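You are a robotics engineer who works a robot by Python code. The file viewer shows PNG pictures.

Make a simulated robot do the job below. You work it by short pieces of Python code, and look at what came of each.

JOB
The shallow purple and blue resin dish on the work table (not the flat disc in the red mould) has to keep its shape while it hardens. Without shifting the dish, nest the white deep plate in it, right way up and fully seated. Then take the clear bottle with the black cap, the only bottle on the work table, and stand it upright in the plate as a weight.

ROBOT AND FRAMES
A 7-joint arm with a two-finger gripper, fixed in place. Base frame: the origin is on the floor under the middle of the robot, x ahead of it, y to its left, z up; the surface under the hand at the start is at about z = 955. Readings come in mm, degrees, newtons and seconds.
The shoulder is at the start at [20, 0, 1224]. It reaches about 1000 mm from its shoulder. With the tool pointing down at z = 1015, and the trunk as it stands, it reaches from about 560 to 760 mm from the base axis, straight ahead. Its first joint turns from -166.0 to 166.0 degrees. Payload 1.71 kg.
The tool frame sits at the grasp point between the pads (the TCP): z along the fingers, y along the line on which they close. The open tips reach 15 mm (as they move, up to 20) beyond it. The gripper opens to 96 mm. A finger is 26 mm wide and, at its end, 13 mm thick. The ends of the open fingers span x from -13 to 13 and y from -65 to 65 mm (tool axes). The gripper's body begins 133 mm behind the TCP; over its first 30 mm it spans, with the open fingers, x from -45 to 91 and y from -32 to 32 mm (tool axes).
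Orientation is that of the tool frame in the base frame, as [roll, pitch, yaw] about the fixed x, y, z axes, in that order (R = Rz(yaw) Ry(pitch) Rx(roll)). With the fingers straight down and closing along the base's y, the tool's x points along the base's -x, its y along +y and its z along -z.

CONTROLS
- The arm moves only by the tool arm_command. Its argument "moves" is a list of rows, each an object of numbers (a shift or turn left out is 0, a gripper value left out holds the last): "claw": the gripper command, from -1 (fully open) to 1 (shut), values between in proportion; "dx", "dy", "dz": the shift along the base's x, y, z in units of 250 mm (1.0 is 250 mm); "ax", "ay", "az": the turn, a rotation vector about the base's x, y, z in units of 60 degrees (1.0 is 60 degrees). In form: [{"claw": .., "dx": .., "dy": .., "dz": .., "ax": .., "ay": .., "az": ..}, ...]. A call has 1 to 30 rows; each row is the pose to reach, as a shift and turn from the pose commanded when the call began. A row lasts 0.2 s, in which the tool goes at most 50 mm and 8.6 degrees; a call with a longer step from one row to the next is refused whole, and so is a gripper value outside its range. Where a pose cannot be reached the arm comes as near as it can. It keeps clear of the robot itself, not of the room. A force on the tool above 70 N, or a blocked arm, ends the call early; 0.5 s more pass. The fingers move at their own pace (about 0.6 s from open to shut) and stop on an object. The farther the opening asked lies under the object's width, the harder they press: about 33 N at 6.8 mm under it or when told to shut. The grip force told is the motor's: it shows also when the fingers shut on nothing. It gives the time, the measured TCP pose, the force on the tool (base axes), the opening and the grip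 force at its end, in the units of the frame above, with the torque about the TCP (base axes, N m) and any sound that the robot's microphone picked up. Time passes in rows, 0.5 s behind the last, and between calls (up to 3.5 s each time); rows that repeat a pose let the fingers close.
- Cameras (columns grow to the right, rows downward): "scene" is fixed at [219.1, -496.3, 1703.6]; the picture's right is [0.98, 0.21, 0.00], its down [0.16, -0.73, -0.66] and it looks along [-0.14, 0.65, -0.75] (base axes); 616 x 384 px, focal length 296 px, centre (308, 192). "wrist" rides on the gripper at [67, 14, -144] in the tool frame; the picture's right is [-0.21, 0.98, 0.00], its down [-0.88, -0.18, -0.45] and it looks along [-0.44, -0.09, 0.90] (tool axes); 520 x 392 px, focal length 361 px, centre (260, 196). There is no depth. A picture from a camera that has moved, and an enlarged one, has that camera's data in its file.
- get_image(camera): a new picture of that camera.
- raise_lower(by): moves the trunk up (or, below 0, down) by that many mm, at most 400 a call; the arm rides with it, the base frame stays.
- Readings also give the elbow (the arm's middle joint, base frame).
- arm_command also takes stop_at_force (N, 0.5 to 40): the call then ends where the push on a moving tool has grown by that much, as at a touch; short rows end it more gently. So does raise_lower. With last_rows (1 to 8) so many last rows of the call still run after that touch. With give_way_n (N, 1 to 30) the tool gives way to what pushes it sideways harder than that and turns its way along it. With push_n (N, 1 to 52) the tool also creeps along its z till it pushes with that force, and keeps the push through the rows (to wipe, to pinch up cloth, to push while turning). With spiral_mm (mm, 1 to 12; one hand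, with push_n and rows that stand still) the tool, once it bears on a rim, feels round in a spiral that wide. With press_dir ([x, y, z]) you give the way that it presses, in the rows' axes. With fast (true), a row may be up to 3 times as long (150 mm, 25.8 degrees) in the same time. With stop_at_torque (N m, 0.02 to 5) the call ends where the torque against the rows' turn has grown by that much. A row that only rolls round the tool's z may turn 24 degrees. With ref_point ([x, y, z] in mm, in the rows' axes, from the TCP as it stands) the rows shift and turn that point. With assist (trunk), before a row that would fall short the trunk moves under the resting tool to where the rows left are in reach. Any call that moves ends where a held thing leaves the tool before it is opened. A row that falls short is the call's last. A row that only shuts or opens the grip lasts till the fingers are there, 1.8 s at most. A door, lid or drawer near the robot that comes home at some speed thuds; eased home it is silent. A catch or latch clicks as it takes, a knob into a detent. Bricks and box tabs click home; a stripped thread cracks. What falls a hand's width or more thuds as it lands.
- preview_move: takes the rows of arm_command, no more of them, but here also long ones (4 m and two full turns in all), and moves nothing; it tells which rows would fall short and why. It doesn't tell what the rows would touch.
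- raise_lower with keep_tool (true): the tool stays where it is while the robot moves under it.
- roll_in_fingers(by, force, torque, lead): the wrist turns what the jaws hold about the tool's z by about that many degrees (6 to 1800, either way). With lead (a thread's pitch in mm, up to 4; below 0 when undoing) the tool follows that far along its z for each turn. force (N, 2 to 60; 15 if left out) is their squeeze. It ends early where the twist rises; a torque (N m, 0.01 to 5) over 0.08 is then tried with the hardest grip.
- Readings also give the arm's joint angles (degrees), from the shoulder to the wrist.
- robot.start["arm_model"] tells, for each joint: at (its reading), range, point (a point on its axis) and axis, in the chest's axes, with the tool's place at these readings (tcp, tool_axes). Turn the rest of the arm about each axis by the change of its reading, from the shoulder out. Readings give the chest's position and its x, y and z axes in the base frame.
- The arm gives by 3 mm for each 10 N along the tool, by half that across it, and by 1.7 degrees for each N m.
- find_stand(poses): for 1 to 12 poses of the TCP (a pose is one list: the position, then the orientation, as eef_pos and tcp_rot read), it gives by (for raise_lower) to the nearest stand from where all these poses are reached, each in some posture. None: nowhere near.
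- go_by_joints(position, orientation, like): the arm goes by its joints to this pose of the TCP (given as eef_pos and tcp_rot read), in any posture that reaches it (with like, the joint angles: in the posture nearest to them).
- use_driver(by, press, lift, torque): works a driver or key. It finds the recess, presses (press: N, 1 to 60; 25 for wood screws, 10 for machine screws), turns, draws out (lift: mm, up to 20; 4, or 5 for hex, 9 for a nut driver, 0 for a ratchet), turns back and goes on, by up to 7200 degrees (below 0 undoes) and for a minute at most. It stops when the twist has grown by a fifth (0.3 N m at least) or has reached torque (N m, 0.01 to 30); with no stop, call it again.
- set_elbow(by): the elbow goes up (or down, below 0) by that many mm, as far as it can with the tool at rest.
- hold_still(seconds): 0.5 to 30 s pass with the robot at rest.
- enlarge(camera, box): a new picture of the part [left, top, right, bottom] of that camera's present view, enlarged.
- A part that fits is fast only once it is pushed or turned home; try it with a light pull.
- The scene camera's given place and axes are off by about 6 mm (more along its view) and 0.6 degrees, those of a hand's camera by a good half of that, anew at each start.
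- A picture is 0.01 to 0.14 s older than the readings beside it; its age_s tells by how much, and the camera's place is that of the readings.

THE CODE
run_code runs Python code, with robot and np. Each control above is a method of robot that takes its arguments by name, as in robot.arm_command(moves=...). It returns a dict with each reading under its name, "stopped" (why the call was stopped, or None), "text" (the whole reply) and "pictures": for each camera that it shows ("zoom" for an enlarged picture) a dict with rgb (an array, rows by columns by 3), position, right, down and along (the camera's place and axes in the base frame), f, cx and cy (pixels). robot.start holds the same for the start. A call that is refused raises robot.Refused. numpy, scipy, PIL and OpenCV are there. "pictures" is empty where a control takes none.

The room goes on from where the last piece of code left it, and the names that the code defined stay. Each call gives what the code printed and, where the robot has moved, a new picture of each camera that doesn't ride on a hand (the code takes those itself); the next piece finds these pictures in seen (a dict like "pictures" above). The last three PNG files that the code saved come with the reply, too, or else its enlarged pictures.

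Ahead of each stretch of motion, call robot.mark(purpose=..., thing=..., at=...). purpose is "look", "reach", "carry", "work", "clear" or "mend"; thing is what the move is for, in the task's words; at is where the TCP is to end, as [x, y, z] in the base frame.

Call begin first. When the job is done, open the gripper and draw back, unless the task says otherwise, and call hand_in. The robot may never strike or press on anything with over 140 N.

Request:
begin()

```text
The code runs in /workdir/runs/start0.
time: 0.0
eef_pos: [540.2, 228.7, 1268.3]
tcp_rot: [179.8, -0.1, -179.8]
contact_force: [-0.2, 0.2, -0.1]
moment: [0.02, 0.01, -0.02]
gripper_width: 95.9
grip_force: 0.1
joint angles: [-27.2, 25.5, -3.7, 77.4, 1.3, 76.4, 23.5]
elbow: [206.1, 94.3, 1570.9]
trunk travel left (down, up): [-304.0, 82.0]
chest position: [20.1, 0.4, 1224.2]
chest axes: [[0.9999, 0.0005, -0.0167], [-0.0005, 1.0, -0.0001], [0.0167, 0.0001, 0.9999]]
at 0 s; pictures: scene
```

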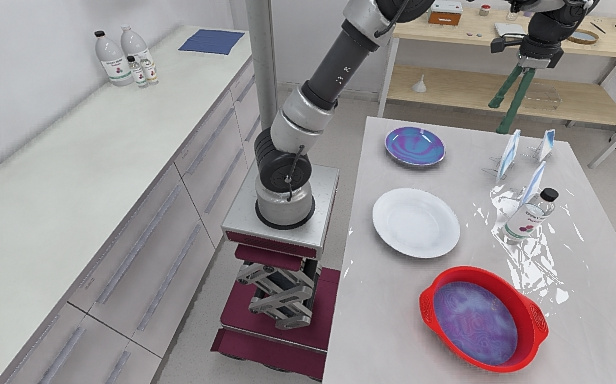

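```python
import numpy as np, cv2
from PIL import Image
print(robot.start.keys())
print(robot.start['arm_model'])
print({k:(v if k!='rgb' else v.shape) for k,v in robot.start['pictures']['scene'].items()})
w=robot.get_image(camera='wrist')
print(w['text'])
W0=w['pictures']['wrist']
print({k:(v if k!='rgb' else v.shape) for k,v in W0.items()})
Image.fromarray(W0['rgb']).resize((1040,784),Image.LANCZOS).save('w0.png')
z=robot.enlarge(camera='scene',box=[340,100,616,384])
Z0=z['pictures']['zoom']
print({k:(v if k!='rgb' else v.shape) for k,v in Z0.items()})
Image.fromarray(Z0['rgb']).save('z0.png')
```

```text
dict_keys(['stopped', 'text', 'time', 'eef_pos', 'tcp_rot', 'contact_force', 'moment', 'gripper_width', 'grip_force', 'joint angles', 'elbow', 'trunk travel left (down, up)', 'chest position', 'chest axes', 'pictures', 'arm_model'])
{'at': [-27.21, 25.46, -3.7, 77.41, 1.34, 76.36, 23.49], 'range': [[-164.0, 164.0], [-84.0, 118.0], [-147.0, 147.0], [2.0, 147.0], [-164.0, 164.0], [-115.0, 115.0], [-172.0, 172.0]], 'point': [[2.4, -0.1, -168.9], [-0.4, -0.1, 0.4], [44.0, 23.7, 110.2], [179.7, 92.7, 350.4], [283.4, 139.1, 365.8], [489.4, 228.3, 318.3], [491.6, 228.4, 248.3]], 'axis': [[0.0166, 0.0001, -0.9999], [-0.4573, 0.8893, -0.0076], [0.3672, 0.1965, 0.9091], [-0.404, 0.9141, -0.0344], [0.8977, 0.3889, -0.2069], [-0.3998, 0.9165, -0.0116], [0.0318, 0.0012, -0.9995]], 'slides': [False, False, False, False, False, False, False], 'tcp': [497.6, 228.7, 61.4], 'tool_axes': [[-0.9995, -0.0014, -0.0318], [-0.0014, 1.0, 0.0011], [0.0318, 0.0012, -0.9995]]}
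{'position': array([ 219.1, -496.3, 1703.6]), 'right': array([0.9767, 0.2147, 0.    ]), 'down': array([ 0.1607, -0.7309, -0.6633]), 'along': array([-0.1424,  0.6479, -0.7483]), 'f': 295.6, 'cx': 308.0, 'cy': 192.0, 'age_s': 0.033, 'rgb': (384, 616, 3)}
taken
{'position': array([ 473.6,  241.2, 1413.1]), 'right': array([0.2047, 0.9788, 0.0023]), 'down': array([ 0.8772, -0.1845,  0.4434]), 'along': array([ 0.4344, -0.0887, -0.8963]), 'f': 361.4, 'cx': 260.0, 'cy': 196.0, 'age_s': 0.046, 'rgb': (392, 520, 3)}
{'position': array([ 219.1, -496.3, 1703.6]), 'right': array([0.9767, 0.2147, 0.    ]), 'down': array([ 0.1607, -0.7309, -0.6633]), 'along': array([-0.1424,  0.6479, -0.7483]), 'f': 399.7, 'cx': 199.5, 'cy': 124.4, 'age_s': 0.033, 'rgb': (384, 616, 3)}
at 0 s; pictures: w0.png, z0.png
```

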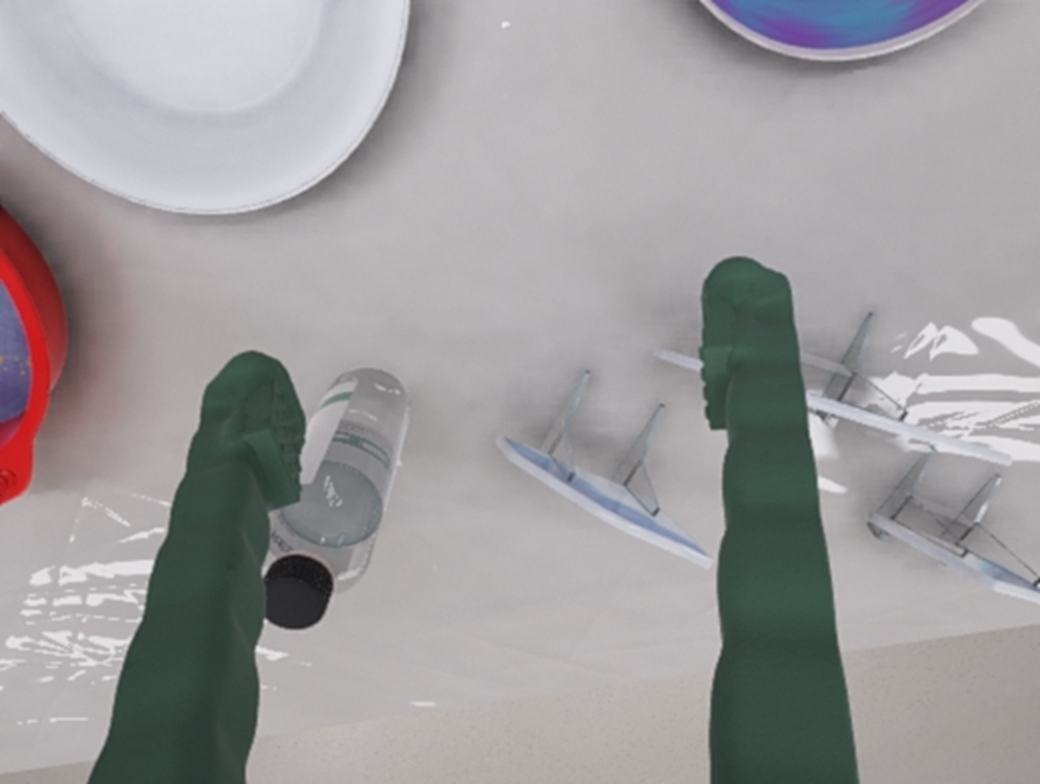

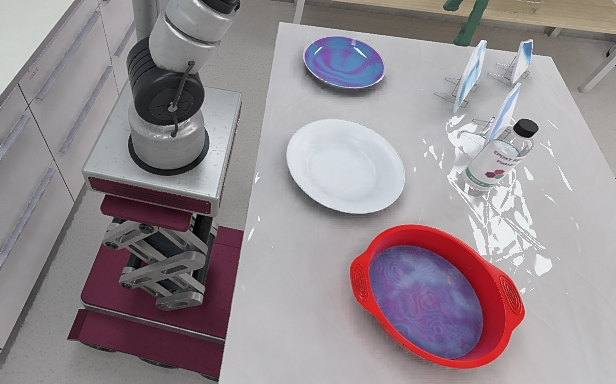

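```python
def zoom(cam,box,name,scale=2):
    z=robot.enlarge(camera=cam,box=box)['pictures']['zoom']
    im=Image.fromarray(z['rgb']); im.resize((im.width*scale,im.height*scale),Image.LANCZOS).save(name)
    print(name,z['f'],z['cx'],z['cy'],z['rgb'].shape)
    return z
Zp=zoom('scene',[355,182,478,262],'zp.png')
Zd=zoom('scene',[365,115,468,179],'zd.png')
Zb=zoom('scene',[470,175,590,250],'zb.png')
```

```text
zp.png 1418.9 -212.8 48.0 (384, 616, 3)
zd.png 1767.9 -340.9 461.1 (384, 616, 3)
zb.png 1513.5 -828.6 87.0 (384, 616, 3)
at 0 s; pictures: zp.png, zd.png, zb.png
```

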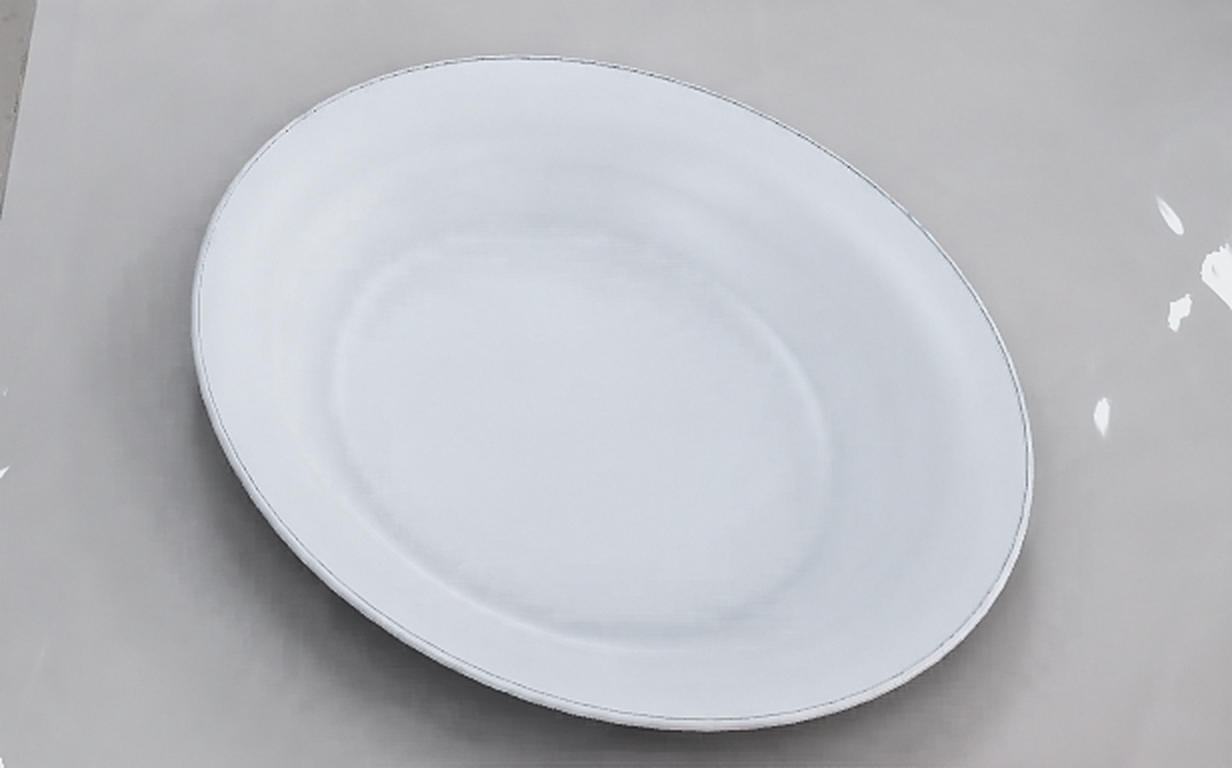

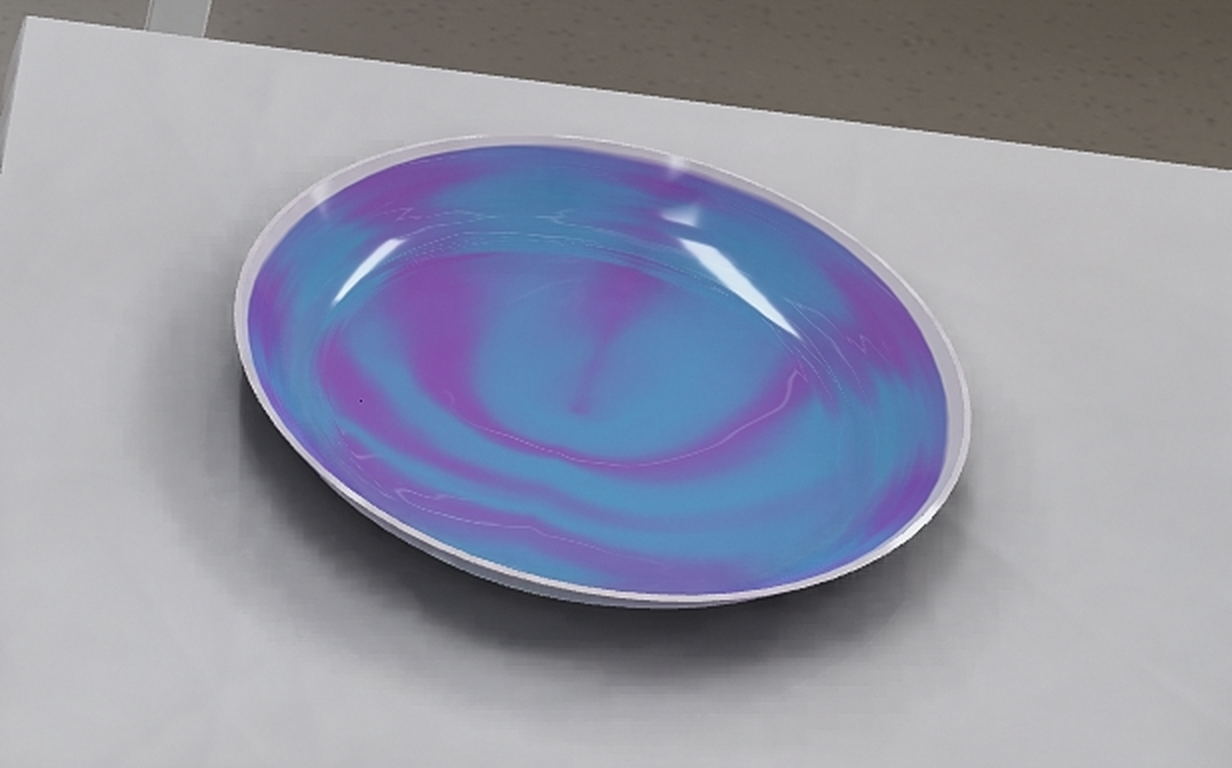

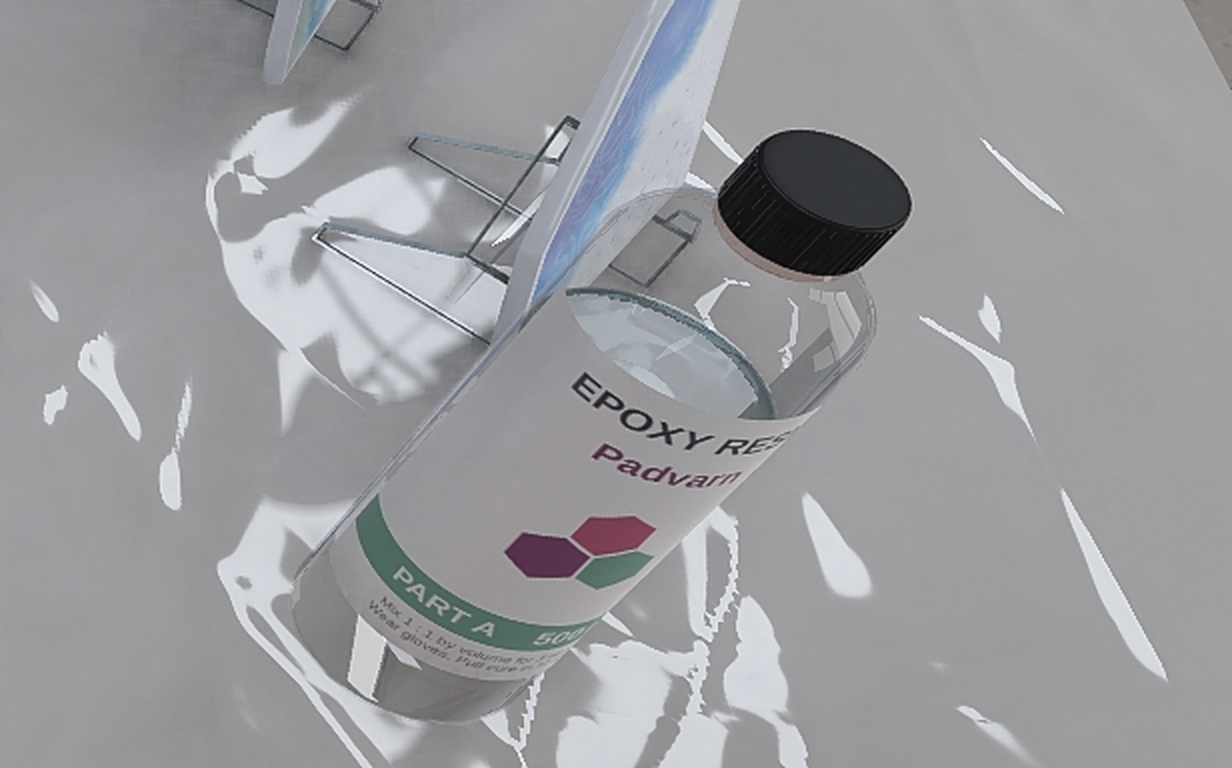

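```python
from scipy.optimize import least_squares
from scipy.ndimage import map_coordinates, gaussian_filter
from scipy.spatial.transform import Rotation as Rot
def ray(P,u,v):
    d=P['along']+P['right']*(u-P['cx'])/P['f']+P['down']*(v-P['cy'])/P['f']
    return d/np.linalg.norm(d)
def onz(P,u,v,z):
    d=ray(P,u,v); return P['position']+d*(z-P['position'][2])/d[2]
def proj(P,X):
    d=np.atleast_2d(X)-P['position']; a=d@P['along']
    return np.stack([P['cx']+P['f']*(d@P['right'])/a,P['cy']+P['f']*(d@P['down'])/a],-1)
def circfit(pts):
    pts=np.array(pts)[:,:2]
    A=np.c_[2*pts,np.ones(len(pts))]; s=np.linalg.lstsq(A,(pts**2).sum(1),rcond=None)[0]
    r=np.sqrt(s[2]+s[0]**2+s[1]**2); return s[:2],r,np.std(np.linalg.norm(pts-s[:2],axis=1))
pl_s=np.array([(520,55),(400,70),(290,127),(220,203),(192,310),(205,400),(250,490),(330,585),(450,667),(580,712),(700,727),(820,713),(930,665),(1005,575),(1033,470),(1015,370),(960,272),(880,187),(780,122),(650,73)])/2
di_s=np.array([(520,134),(400,150),(300,195),(248,255),(234,320),(255,390),(320,470),(420,541),(530,583),(660,602),(780,593),(880,556),(945,495),(971,420),(950,340),(890,265),(800,203),(680,156)])/2
pl_w=np.array([(0,113),(50,161),(120,199),(200,214),(280,201),(340,165),(385,100),(409,20)])/2
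di_w=np.array([(701,0),(740,34),(790,56),(840,61),(890,54),(940,32),(982,0)])/2
for z in [965,975,985,995,1005]:
    print(z)
    for n,P,p in [('pl_s',Zp,pl_s),('pl_w',W0,pl_w),('di_s',Zd,di_s),('di_w',W0,di_w)]:
        c,r,e=circfit([onz(P,u,v,z) for u,v in p]); print('  ',n,c.round(1),round(r,1),round(e,2))
def tri(obs):
    A=np.zeros((3,3));b=np.zeros(3)
    for P,u,v in obs:
        d=ray(P,u,v);M=np.eye(3)-np.outer(d,d);A+=M;b+=M@P['position']
    X=np.linalg.solve(A,b)
    return X,[np.linalg.norm(np.cross(X-P['position'],ray(P,u,v))) for P,u,v in obs]
print(tri([(Zb,836/2,179/2),(W0,296/2,600/2)]))
Wb=zoom('wrist',[70,170,270,320],'wb.png')
Wp=zoom('wrist',[0,0,220,160],'wp.png')
Wd=zoom('wrist',[340,0,500,120],'wd.png')
```

```text
965
   pl_s [425.7 103.6] 131.6 0.87
   pl_w [401.7  61. ] 133.2 0.65
   di_s [432.2 475. ] 117.4 1.09
   di_w [414.2 434.7] 111.6 0.45
975
   pl_s [422.9  95.5] 129.8 0.86
   pl_w [403.3  65. ] 130.2 0.64
   di_s [429.3 461.8] 115.8 1.07
   di_w [415.6 430.4] 109.1 0.44
985
   pl_s [420.1  87.3] 128.0 0.85
   pl_w [405.  69.] 127.2 0.62
   di_s [426.4 448.7] 114.2 1.06
   di_w [416.9 426. ] 106.6 0.43
995
   pl_s [417.3  79.2] 126.2 0.84
   pl_w [406.6  73. ] 124.3 0.61
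   di_s [423.5 435.5] 112.6 1.04
   di_w [418.2 421.7] 104.1 0.42
1005
   pl_s [414.5  71.1] 124.4 0.83
   pl_w [408.2  77.1] 121.3 0.59
   di_s [420.7 422.4] 111.0 1.03
   di_w [419.5 417.4] 101.6 0.41
(array([ 686.79737998,   93.02817332, 1162.50362147]), [np.float64(7.8993893306423555), np.float64(7.899389330642473)])
wb.png 939.6 494.0 68.6 (392, 520, 3)
wp.png 854.2 614.5 463.3 (392, 520, 3)
wd.png 1174.5 -260.0 637.0 (392, 520, 3)
at 0 s; pictures: wb.png, wp.png, wd.png
```

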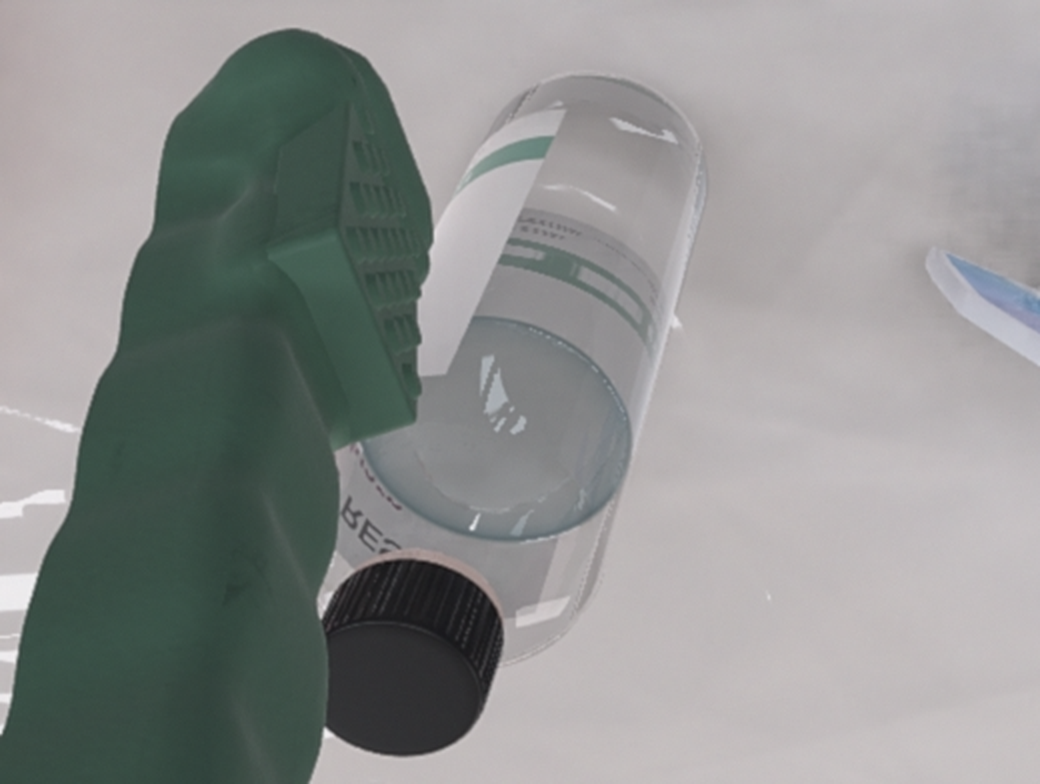

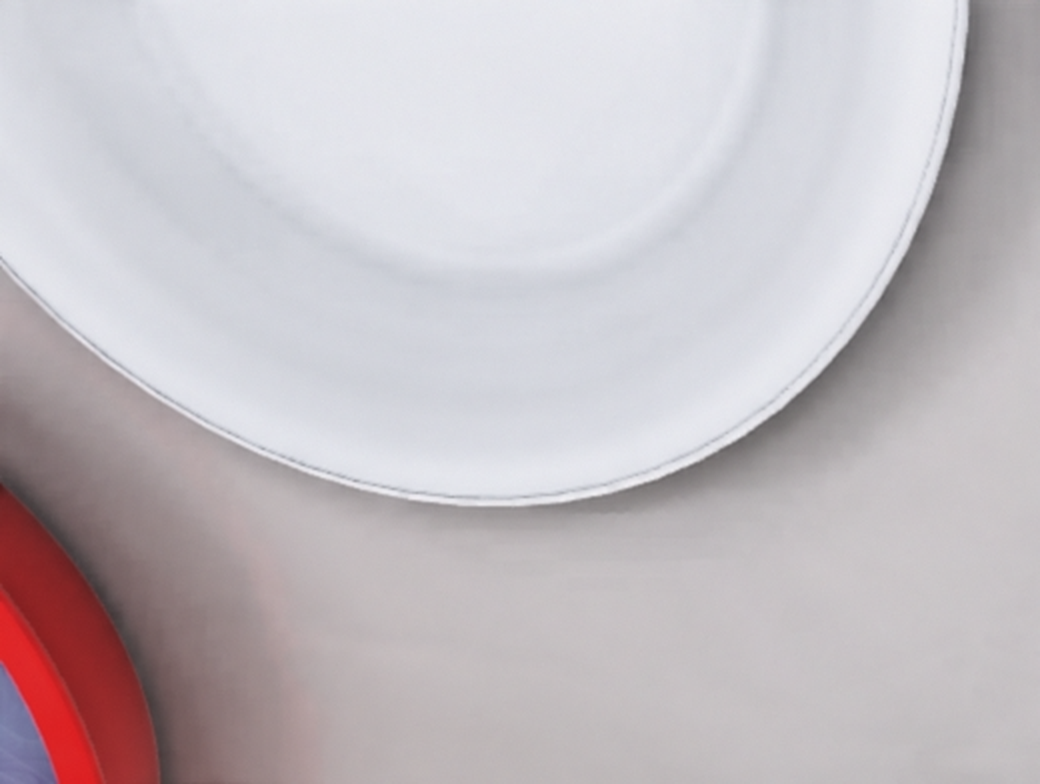

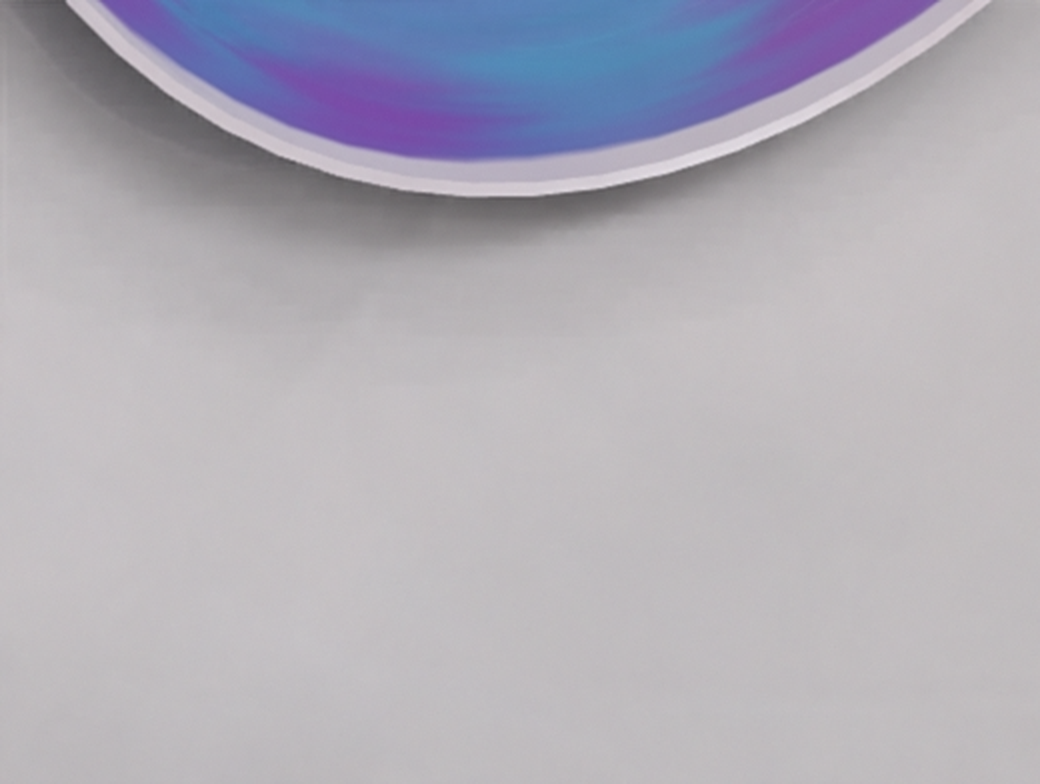

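```python
Zg=zoom('scene',[440,20,616,140],'zg.png')
Zg2=zoom('scene',[460,76,562,140],'zg2.png')
Wf=zoom('wrist',[300,110,460,250],'wf.png')
print(proj(Zg2,np.array([[540.2,228.7,1268.3],[540.2,228.7-56,1268.3-15],[540.2,228.7+56,1268.3-15]]))*2)
print(proj(W0,np.array([[540.2,228.7,1268.3],[540.2,228.7-48,1268.3],[540.2,228.7+48,1268.3],[540.2,228.7-56,1268.3-15],[540.2,228.7+56,1268.3-15]]))*2)
```

```text
zg.png 945.9 -369.6 550.4 (384, 616, 3)
zg2.png 1773.6 -910.0 696.0 (384, 616, 3)
wf.png 1011.9 -76.0 240.8 (392, 520, 3)
[[400.26321075 495.1092885 ]
 [418.18345053 713.14620744]
 [321.45538256 410.70992288]]
[[524.81634423 376.27739346]
 [317.72805051 415.69714672]
 [743.23997706 334.69993121]
 [301.89636334 392.82910682]
 [759.82889965 304.13282307]]
at 0 s; pictures: zg.png, zg2.png, wf.png
```

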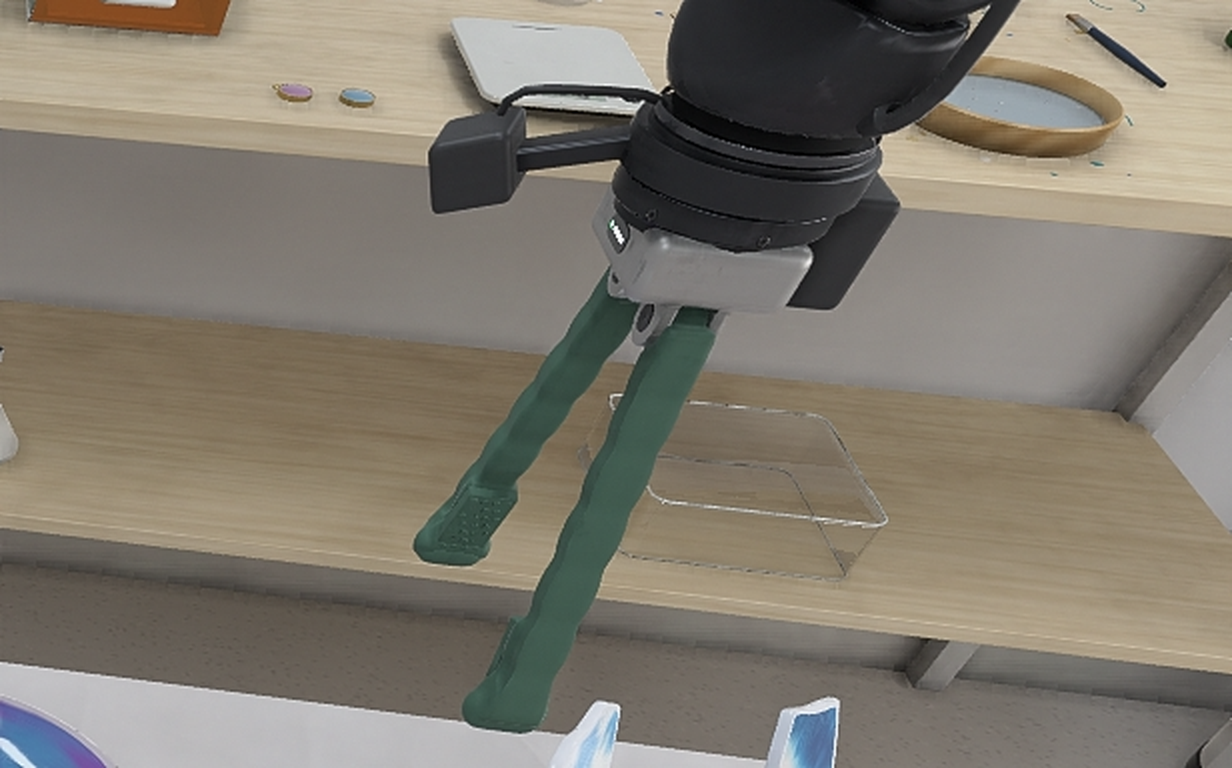

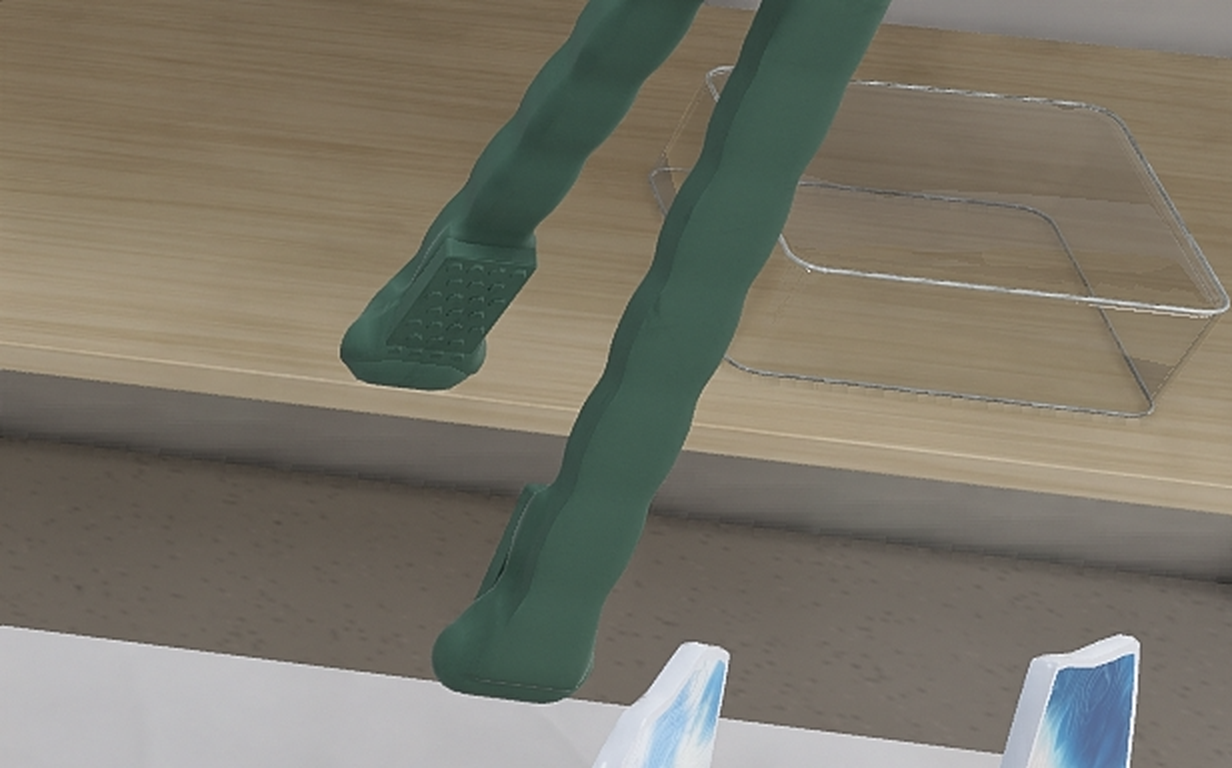

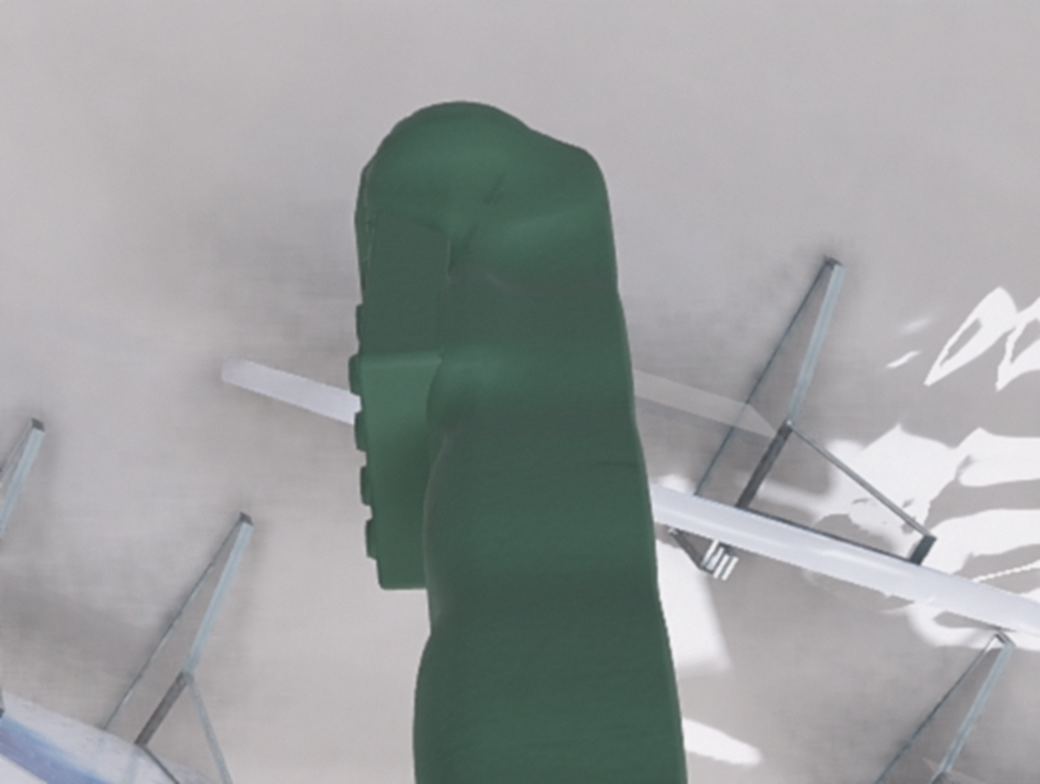

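```python
def enh(P,name,lo,hi,scale=2,sig=1.0):
    g=gaussian_filter(P['rgb'].astype(float).mean(2),sig)
    g=np.clip((g-lo)/(hi-lo),0,1)*255
    im=Image.fromarray(g.astype(np.uint8)); im.resize((im.width*scale,im.height*scale),Image.LANCZOS).save(name)
enh(Zp,'e1.png',190,228)
enh(Wp,'e2.png',200,238)
Zg3=zoom('wrist',[80,165,170,265],'wf2.png')
```

```text
wf2.png 1416.6 789.2 121.5 (392, 520, 3)
at 0 s; pictures: e1.png, e2.png, wf2.png
```

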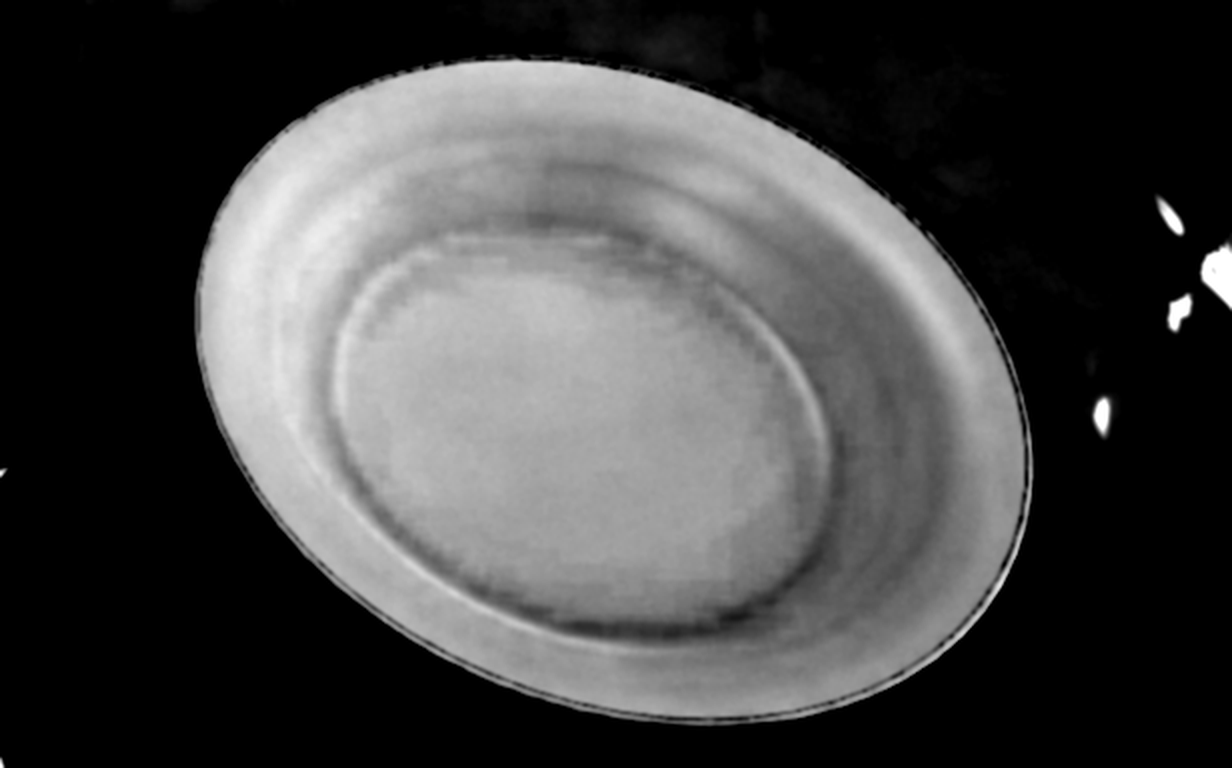

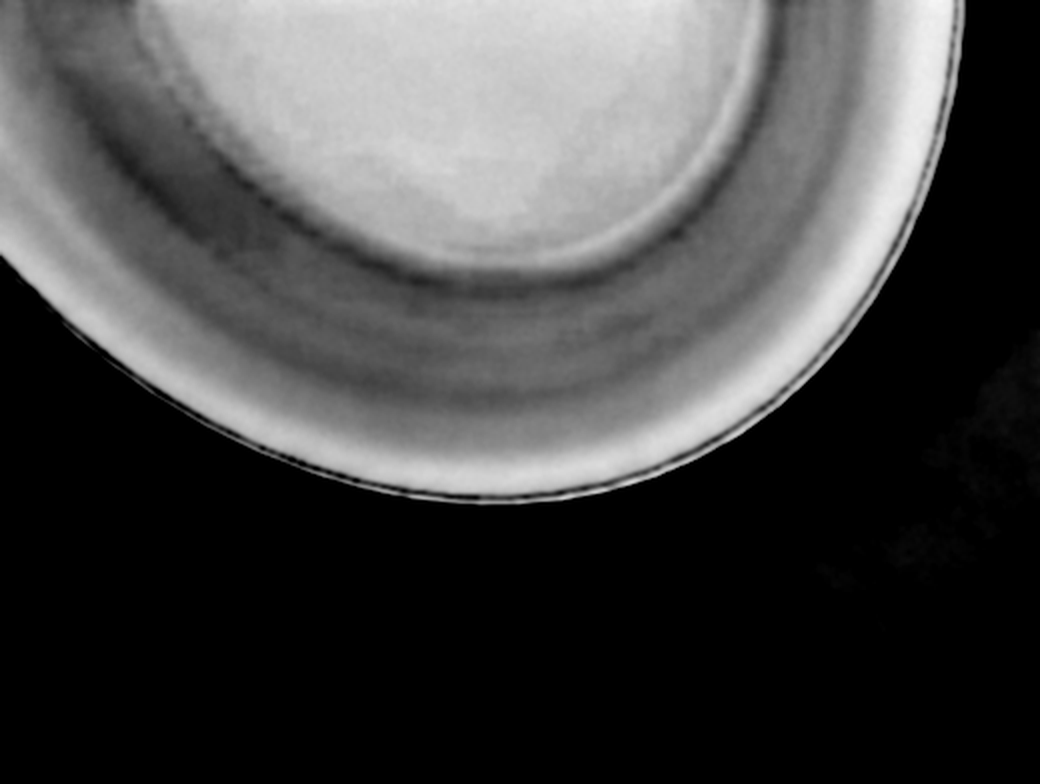

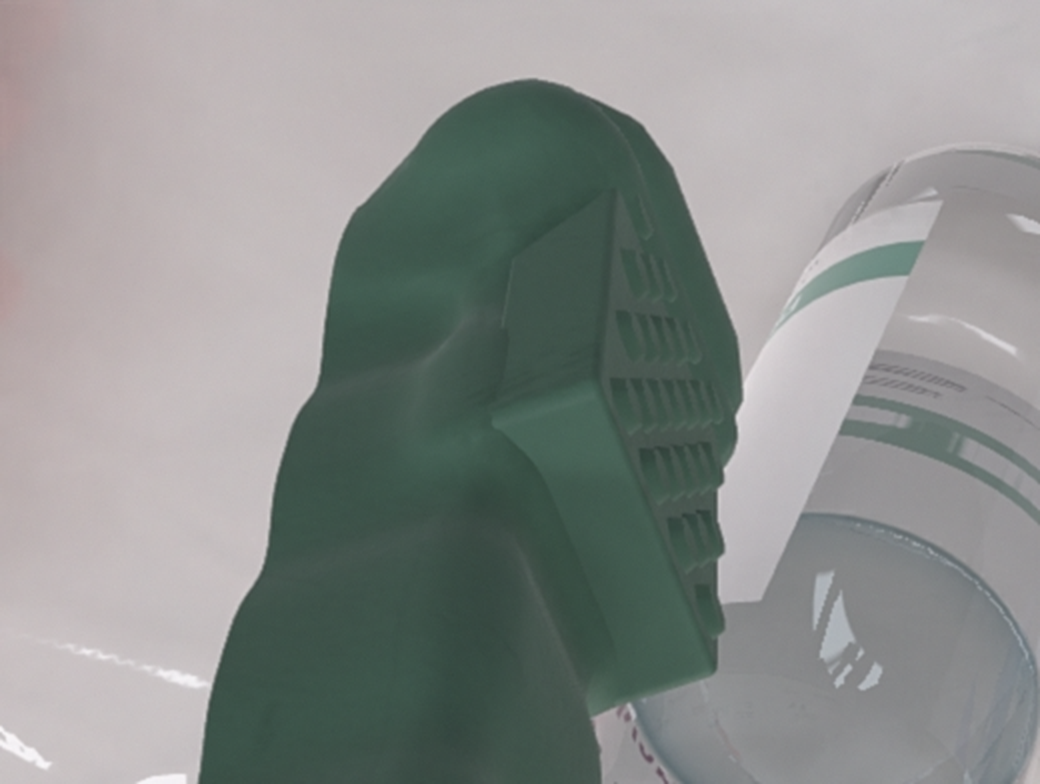

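```python
def Rof(r): return Rot.from_euler('xyz',r,degrees=True).as_matrix()
T0=(np.array(robot.start['eef_pos']),Rof(robot.start['tcp_rot']))
for P in (W0,Wb,Wp,Wd,Wf,Zg3): P['cam']='wrist'
for P in (Z0,Zp,Zd,Zb,Zg,Zg2): P['cam']='scene'
def corr(P,cal):
    c=cal[P['cam']]
    B=np.stack([P['right'],P['down'],P['along']],1)
    B2=B@Rot.from_rotvec(np.radians(c[3:6])).as_matrix()
    Q=dict(P); Q['position']=P['position']+B@c[:3]; Q['right'],Q['down'],Q['along']=B2.T
    return Q
def rays(P,uv):
    uv=np.atleast_2d(uv)
    return P['along']+np.outer((uv[:,0]-P['cx'])/P['f'],P['right'])+np.outer((uv[:,1]-P['cy'])/P['f'],P['down'])
def onzs(P,uv,z):
    d=rays(P,uv); return P['position']+d*((z-P['position'][2])/d[:,2])[:,None]
def circ(c,r,z,n=180):
    t=np.linspace(0,2*np.pi,n,endpoint=False); return np.c_[c[0]+r*np.cos(t),c[1]+r*np.sin(t),np.full(n,z)]
def snap(P,c,r,z,mode,win=4,n=120,thr=3,Pc=None,ch=None):
    Pc=Pc or P
    g=P['rgb'].astype(float); g=g.mean(2) if ch is None else g@np.array(ch); g=gaussian_filter(g,0.6)
    a=proj(Pc,circ(c,r,z,n)); b=proj(Pc,circ(c,r+1,z,n))
    tg=np.roll(a,-1,0)-np.roll(a,1,0); nn=np.c_[tg[:,1],-tg[:,0]]; nn/=np.linalg.norm(nn,axis=1)[:,None]
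    nn*=np.sign(((b-a)*nn).sum(1))[:,None]
    s=np.arange(-win,win+.01,.2); out=[]
    H,Wd_=g.shape
    for p,m in zip(a,nn):
        q=p+np.outer(s,m)
        if q[:,0].min()<1 or q[:,1].min()<1 or q[:,0].max()>Wd_-1 or q[:,1].max()>H-1: continue
        v=map_coordinates(g,[q[:,1]-.5,q[:,0]-.5],order=3,prefilter=False)
        if mode=='fall': e=-np.gradient(v,s)
        elif mode=='rise': e=np.gradient(v,s)
        elif mode=='dark': e=np.gradient(np.gradient(v,s),s)
        elif mode=='bright': e=-np.gradient(np.gradient(v,s),s)
        i=np.argmax(e[2:-2])+2
        if e[i]>thr and 2<i<len(s)-3: out.append(q[i])
    return np.array(out)
def show(P,name,pts=(),curves=(),scale=2):
    im=np.array(Image.fromarray(P['rgb']).resize((P['rgb'].shape[1]*scale,P['rgb'].shape[0]*scale),Image.LANCZOS))
    cols=[(255,0,0),(0,200,0),(0,0,255),(255,160,0),(255,0,255),(0,200,200)]
    for k,pp in enumerate(pts):
        for p in pp: cv2.circle(im,tuple(int(x) for x in p*scale),1,cols[k%6],-1)
    for k,pp in enumerate(curves): cv2.polylines(im,[(np.clip(pp*scale,-1e4,1e4)*16-8).astype(np.int32)],False,cols[k%6],1,cv2.LINE_AA,4)
    Image.fromarray(im).save(name)
c,r,_=circfit(onzs(Zp,pl_s,995)); e_ps=snap(Zp,c,r-1.5,995,'dark',4)
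c,r,e=circfit(onzs(Zp,e_ps,995)); print(c,r,e); e_ps=snap(Zp,c,r-0.5,995,'dark',2.4); print(circfit(onzs(Zp,e_ps,995)))
c,r,_=circfit(onzs(W0,pl_w,995)); e_pw=snap(Wp,c,r-1.8,995,'dark',2.4); print(circfit(onzs(Wp,e_pw,995)))
c,r,_=circfit(onzs(Zd,di_s,995)); e_ds=snap(Zd,c,r-1,995,'bright',3.4,thr=1); print(circfit(onzs(Zd,e_ds,995)))
c,r,_=circfit(onzs(W0,di_w,995)); e_dw=snap(Wd,c,r,995,'fall',4); print(circfit(onzs(Wd,e_dw,995)))
show(Zp,'a.png',[e_ps]);show(Wp,'b.png',[e_pw]);show(Zd,'c.png',[e_ds])
```

```text
[417.00476963  80.18892873] 124.89888419504356 0.7688659889129912
(array([417.15497592,  80.34572588]), np.float64(124.66116201594618), np.float64(0.5842857874432622))
(array([406.81709101,  73.13043827]), np.float64(121.53414645268543), np.float64(0.08340988799977694))
(array([423.4578668 , 435.50894236]), np.float64(111.855274711123), np.float64(0.9492711059579954))
(array([413.47013731, 422.71909616]), np.float64(108.31008364079611), np.float64(0.04311477015111981))
at 0 s; pictures: a.png, b.png, c.png
```

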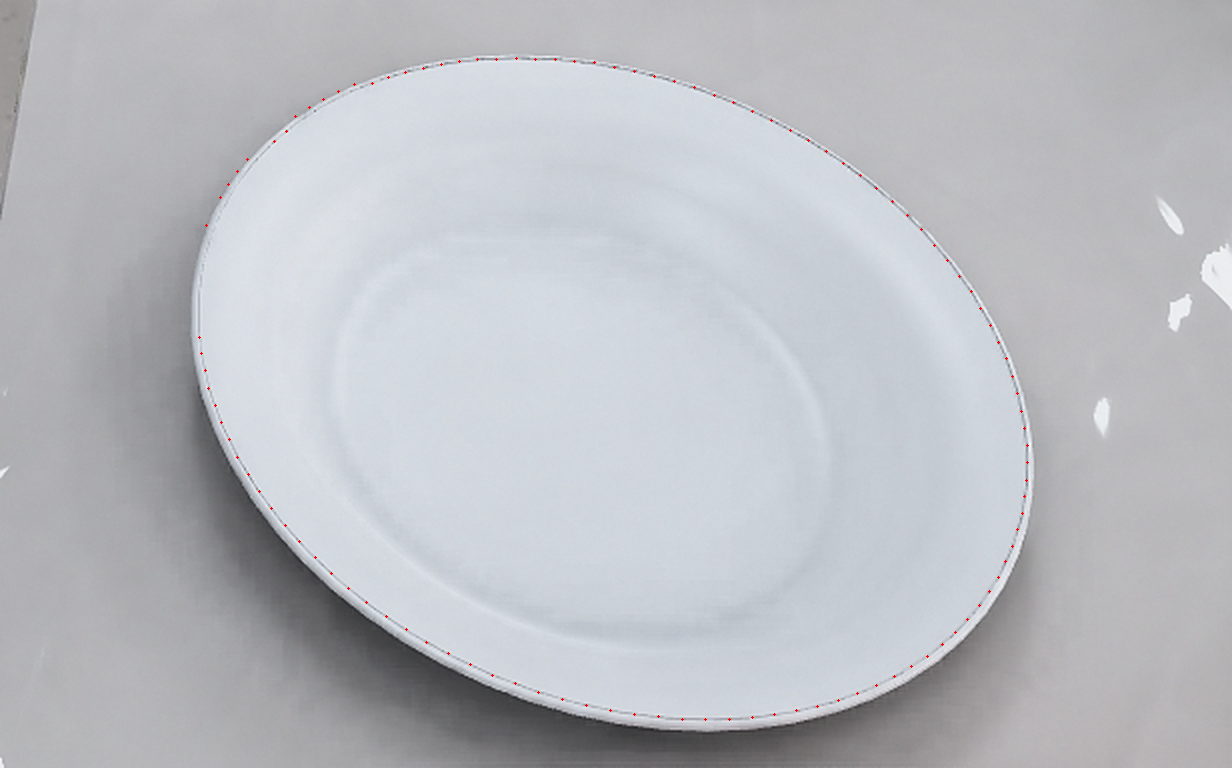

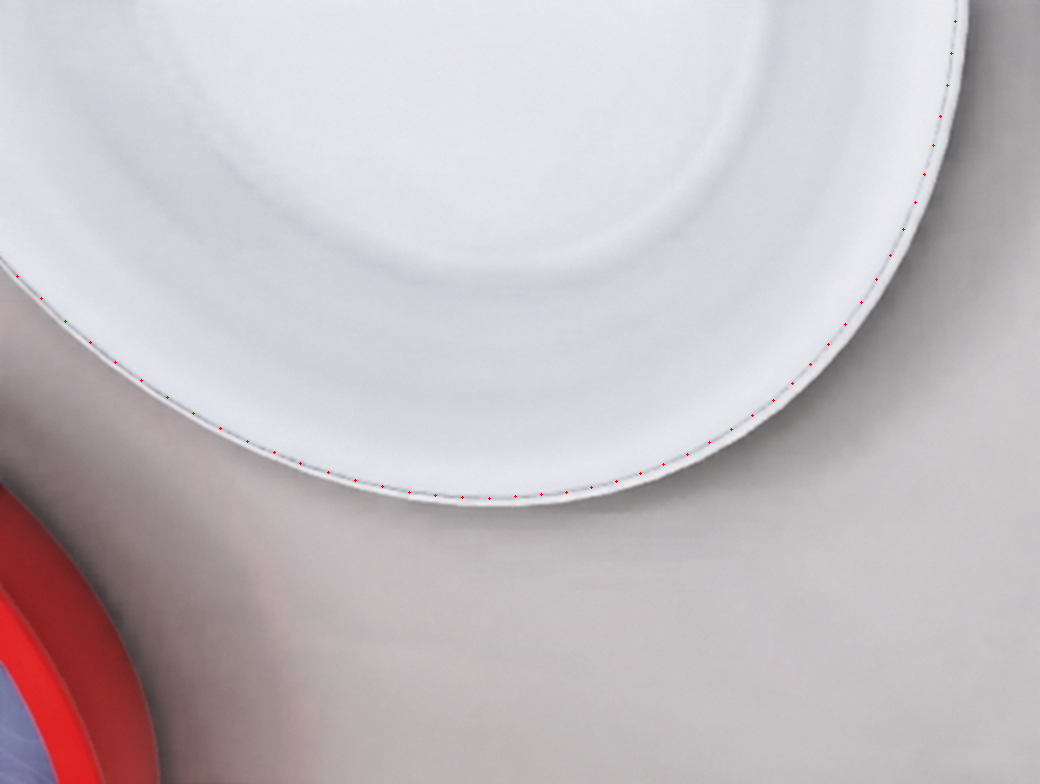

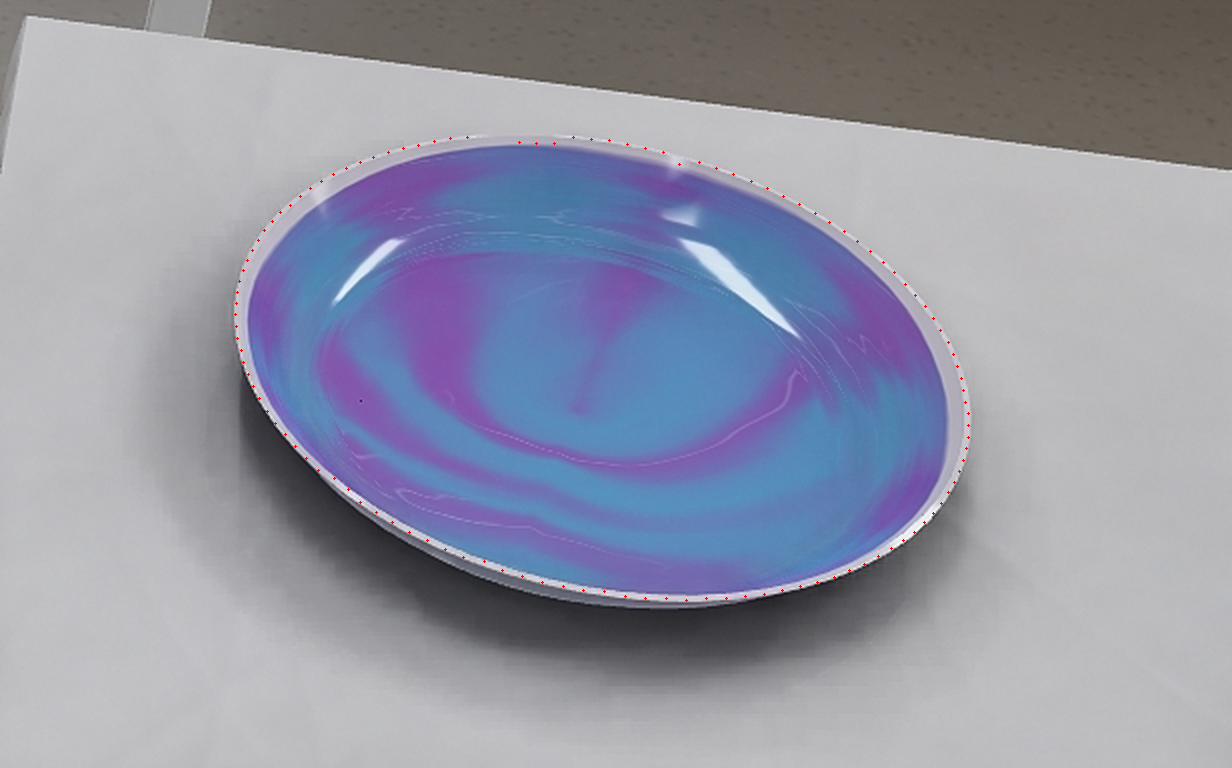

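```python
cap_s=np.array([(762,160),(775,136),(805,129),(850,137),(890,162),(911,200),(897,224),(860,231),(810,219),(775,192)])/2
cap_w=np.array([(326,640),(350,624),(385,620),(430,630),(465,657),(481,695),(470,728),(440,750),(400,756),(360,746),(330,722)])/2
fl_s=np.array([(335,380),(350,305),(400,255),(480,232),(560,228),(640,246),(720,283),(785,347),(823,420),(829,490),(805,565),(745,617),(650,638),(560,628),(470,590),(400,535),(352,465)])/2
fl_w=np.array([(140,20),(180,100),(260,190),(360,250),(500,277),(620,254),(700,190),(750,105),(766,20)])/2
# circle observations: name, picture, points, radius offset, sigma(mm)
COBS=[('plate',Zp,e_ps,0,.6),('plate',Wp,e_pw,0,.4),('dish',Zd,e_ds,-1,.8),('dish',Wd,e_dw,0,.4),('cap',Zb,cap_s,0,.5),('cap',Wb,cap_w,0,.4),('floor',Zp,fl_s,0,1.5),('floor',Wp,fl_w,0,1.5)]
# pad corner observations: picture, tool pose, (sx, sy, front), pixel
POBS=[(Zg3,T0,(1,-1,0),(600,378)),(Zg3,T0,(-1,-1,0),(716,671)),(Zg3,T0,(1,-1,1),(615,188)),
(Wf,T0,(1,1,0),(360,357)),(Wf,T0,(-1,1,0),(380,588)),(Wf,T0,(1,1,1),(374,212)),
(Zg2,T0,(1,1,0),(447,256)),(Zg2,T0,(-1,1,0),(536,266)),(Zg2,T0,(1,1,1),(386,347)),(Zg2,T0,(1,-1,0),(528,485))]
XOBS=[]
def unpack(x):
    cal={'scene':x[0:6],'wrist':x[6:12]}
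    C={'plate':x[12:16],'dish':x[16:20],'cap':x[20:24],'floor':np.r_[x[12:14],x[24:26]]}
    return cal,C,x[26:31]
def cres(Q,pts,c,off):
    X=onzs(Q,pts,c[2]); d=X[:,:2]-c[:2]; rr=np.linalg.norm(d,axis=1); e=rr-c[3]-off
    # distance across the line of sight
    rad=np.c_[d/rr[:,None],np.zeros(len(d))]; tg=np.c_[-rad[:,1],rad[:,0],rad[:,2]]
    v=X-Q['position']; n=np.cross(v,tg); n/=np.linalg.norm(n,axis=1)[:,None]
    return e*np.abs((n*rad).sum(1))
def res(x,verbose=False):
    cal,C,pad=unpack(x); R=[]
    R+=list(x[0:3]/[4,4,7])+list(x[3:6]/.45)+list(x[6:9]/[2.3,2.3,4])+list(x[9:12]/.27)
    for n,P,pts,off,s in COBS:
        e=cres(corr(P,cal),pts,C[n],off); R+=list(e/s)
        if verbose: print(n,P['cam'],len(e),np.median(e).round(2),e.std().round(2))
    for P,T,(sx,sy,fr),uv in POBS:
        X=T[0]+T[1]@np.array([sx*pad[0],sy*pad[1+2*fr],pad[2+2*fr]])
        Q=corr(P,cal); dep=(X-Q['position'])@Q['along']
        e=(proj(Q,X)[0]-np.array(uv)/2)*dep/Q['f']; R+=list(e/.6)
        if verbose: print('pad',P['cam'],e.round(2))
    for obs in XOBS:
        X,_=tri([(corr(P,cal),u,v) for P,u,v in obs])
        for P,u,v in obs:
            Q=corr(P,cal); dep=(X-Q['position'])@Q['along']
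            e=(proj(Q,X)[0]-np.array([u,v]))*dep/Q['f']; R+=list(e/.6)
        if verbose: print('pt',X.round(1),np.round(_,2))
    return np.array(R)
x0=np.r_[np.zeros(12),407,73,995,122,415,423,995,110,680,93,1150,18,962,74,9,45,-20,49,8]
sol=least_squares(res,x0,loss='soft_l1'); xs=sol.x
np.set_printoptions(suppress=True,precision=2,linewidth=150)
cal,C,pad=unpack(xs); print(cal,C,pad); res(xs,True)
print(np.sqrt(np.diag(np.linalg.inv(sol.jac.T@sol.jac))))
```

```text
{'scene': array([-1.13, -3.98,  9.02, -0.63, -0.37, -0.3 ]), 'wrist': array([ 6.59, -0.65, -0.39, -0.21,  0.08, -0.23])} {'plate': array([408.77,  77.23, 991.15, 122.89]), 'dish': array([412.65, 433.31, 984.32, 111.63]), 'cap': array([ 684.52,   97.74, 1158.76,   15.61]), 'floor': array([408.77,  77.23, 959.61,  76.86])} [  8.68  41.6  -23.36  48.53   2.22]
plate scene 112 -0.0 0.49
plate wrist 46 0.01 0.09
dish scene 118 0.06 0.49
dish wrist 29 -0.01 0.07
cap scene 10 0.31 0.47
cap wrist 11 0.03 0.27
floor scene 17 0.29 1.22
floor wrist 9 -0.8 1.01
pad wrist [-0.14  0.38]
pad wrist [0.01 0.02]
pad wrist [ 0.35 -0.03]
pad wrist [-0.13  0.01]
pad wrist [ 0.11 -0.23]
pad wrist [ 0.01 -0.34]
pad scene [0.22 0.14]
pad scene [0.11 0.13]
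pad scene [-0.23 -0.43]
pad scene [-0.01  0.01]
[3.78 3.55 6.65 0.08 0.14 0.16 0.5  1.54 3.05 0.12 0.16 0.18 1.21 1.6  4.59 1.04 1.56 2.26 4.86 0.95 1.54 1.12 3.74 0.21 4.87 0.79 0.25 0.5  3.34
 0.72 3.47]
at 0 s; pictures: none, as the robot has not moved
```

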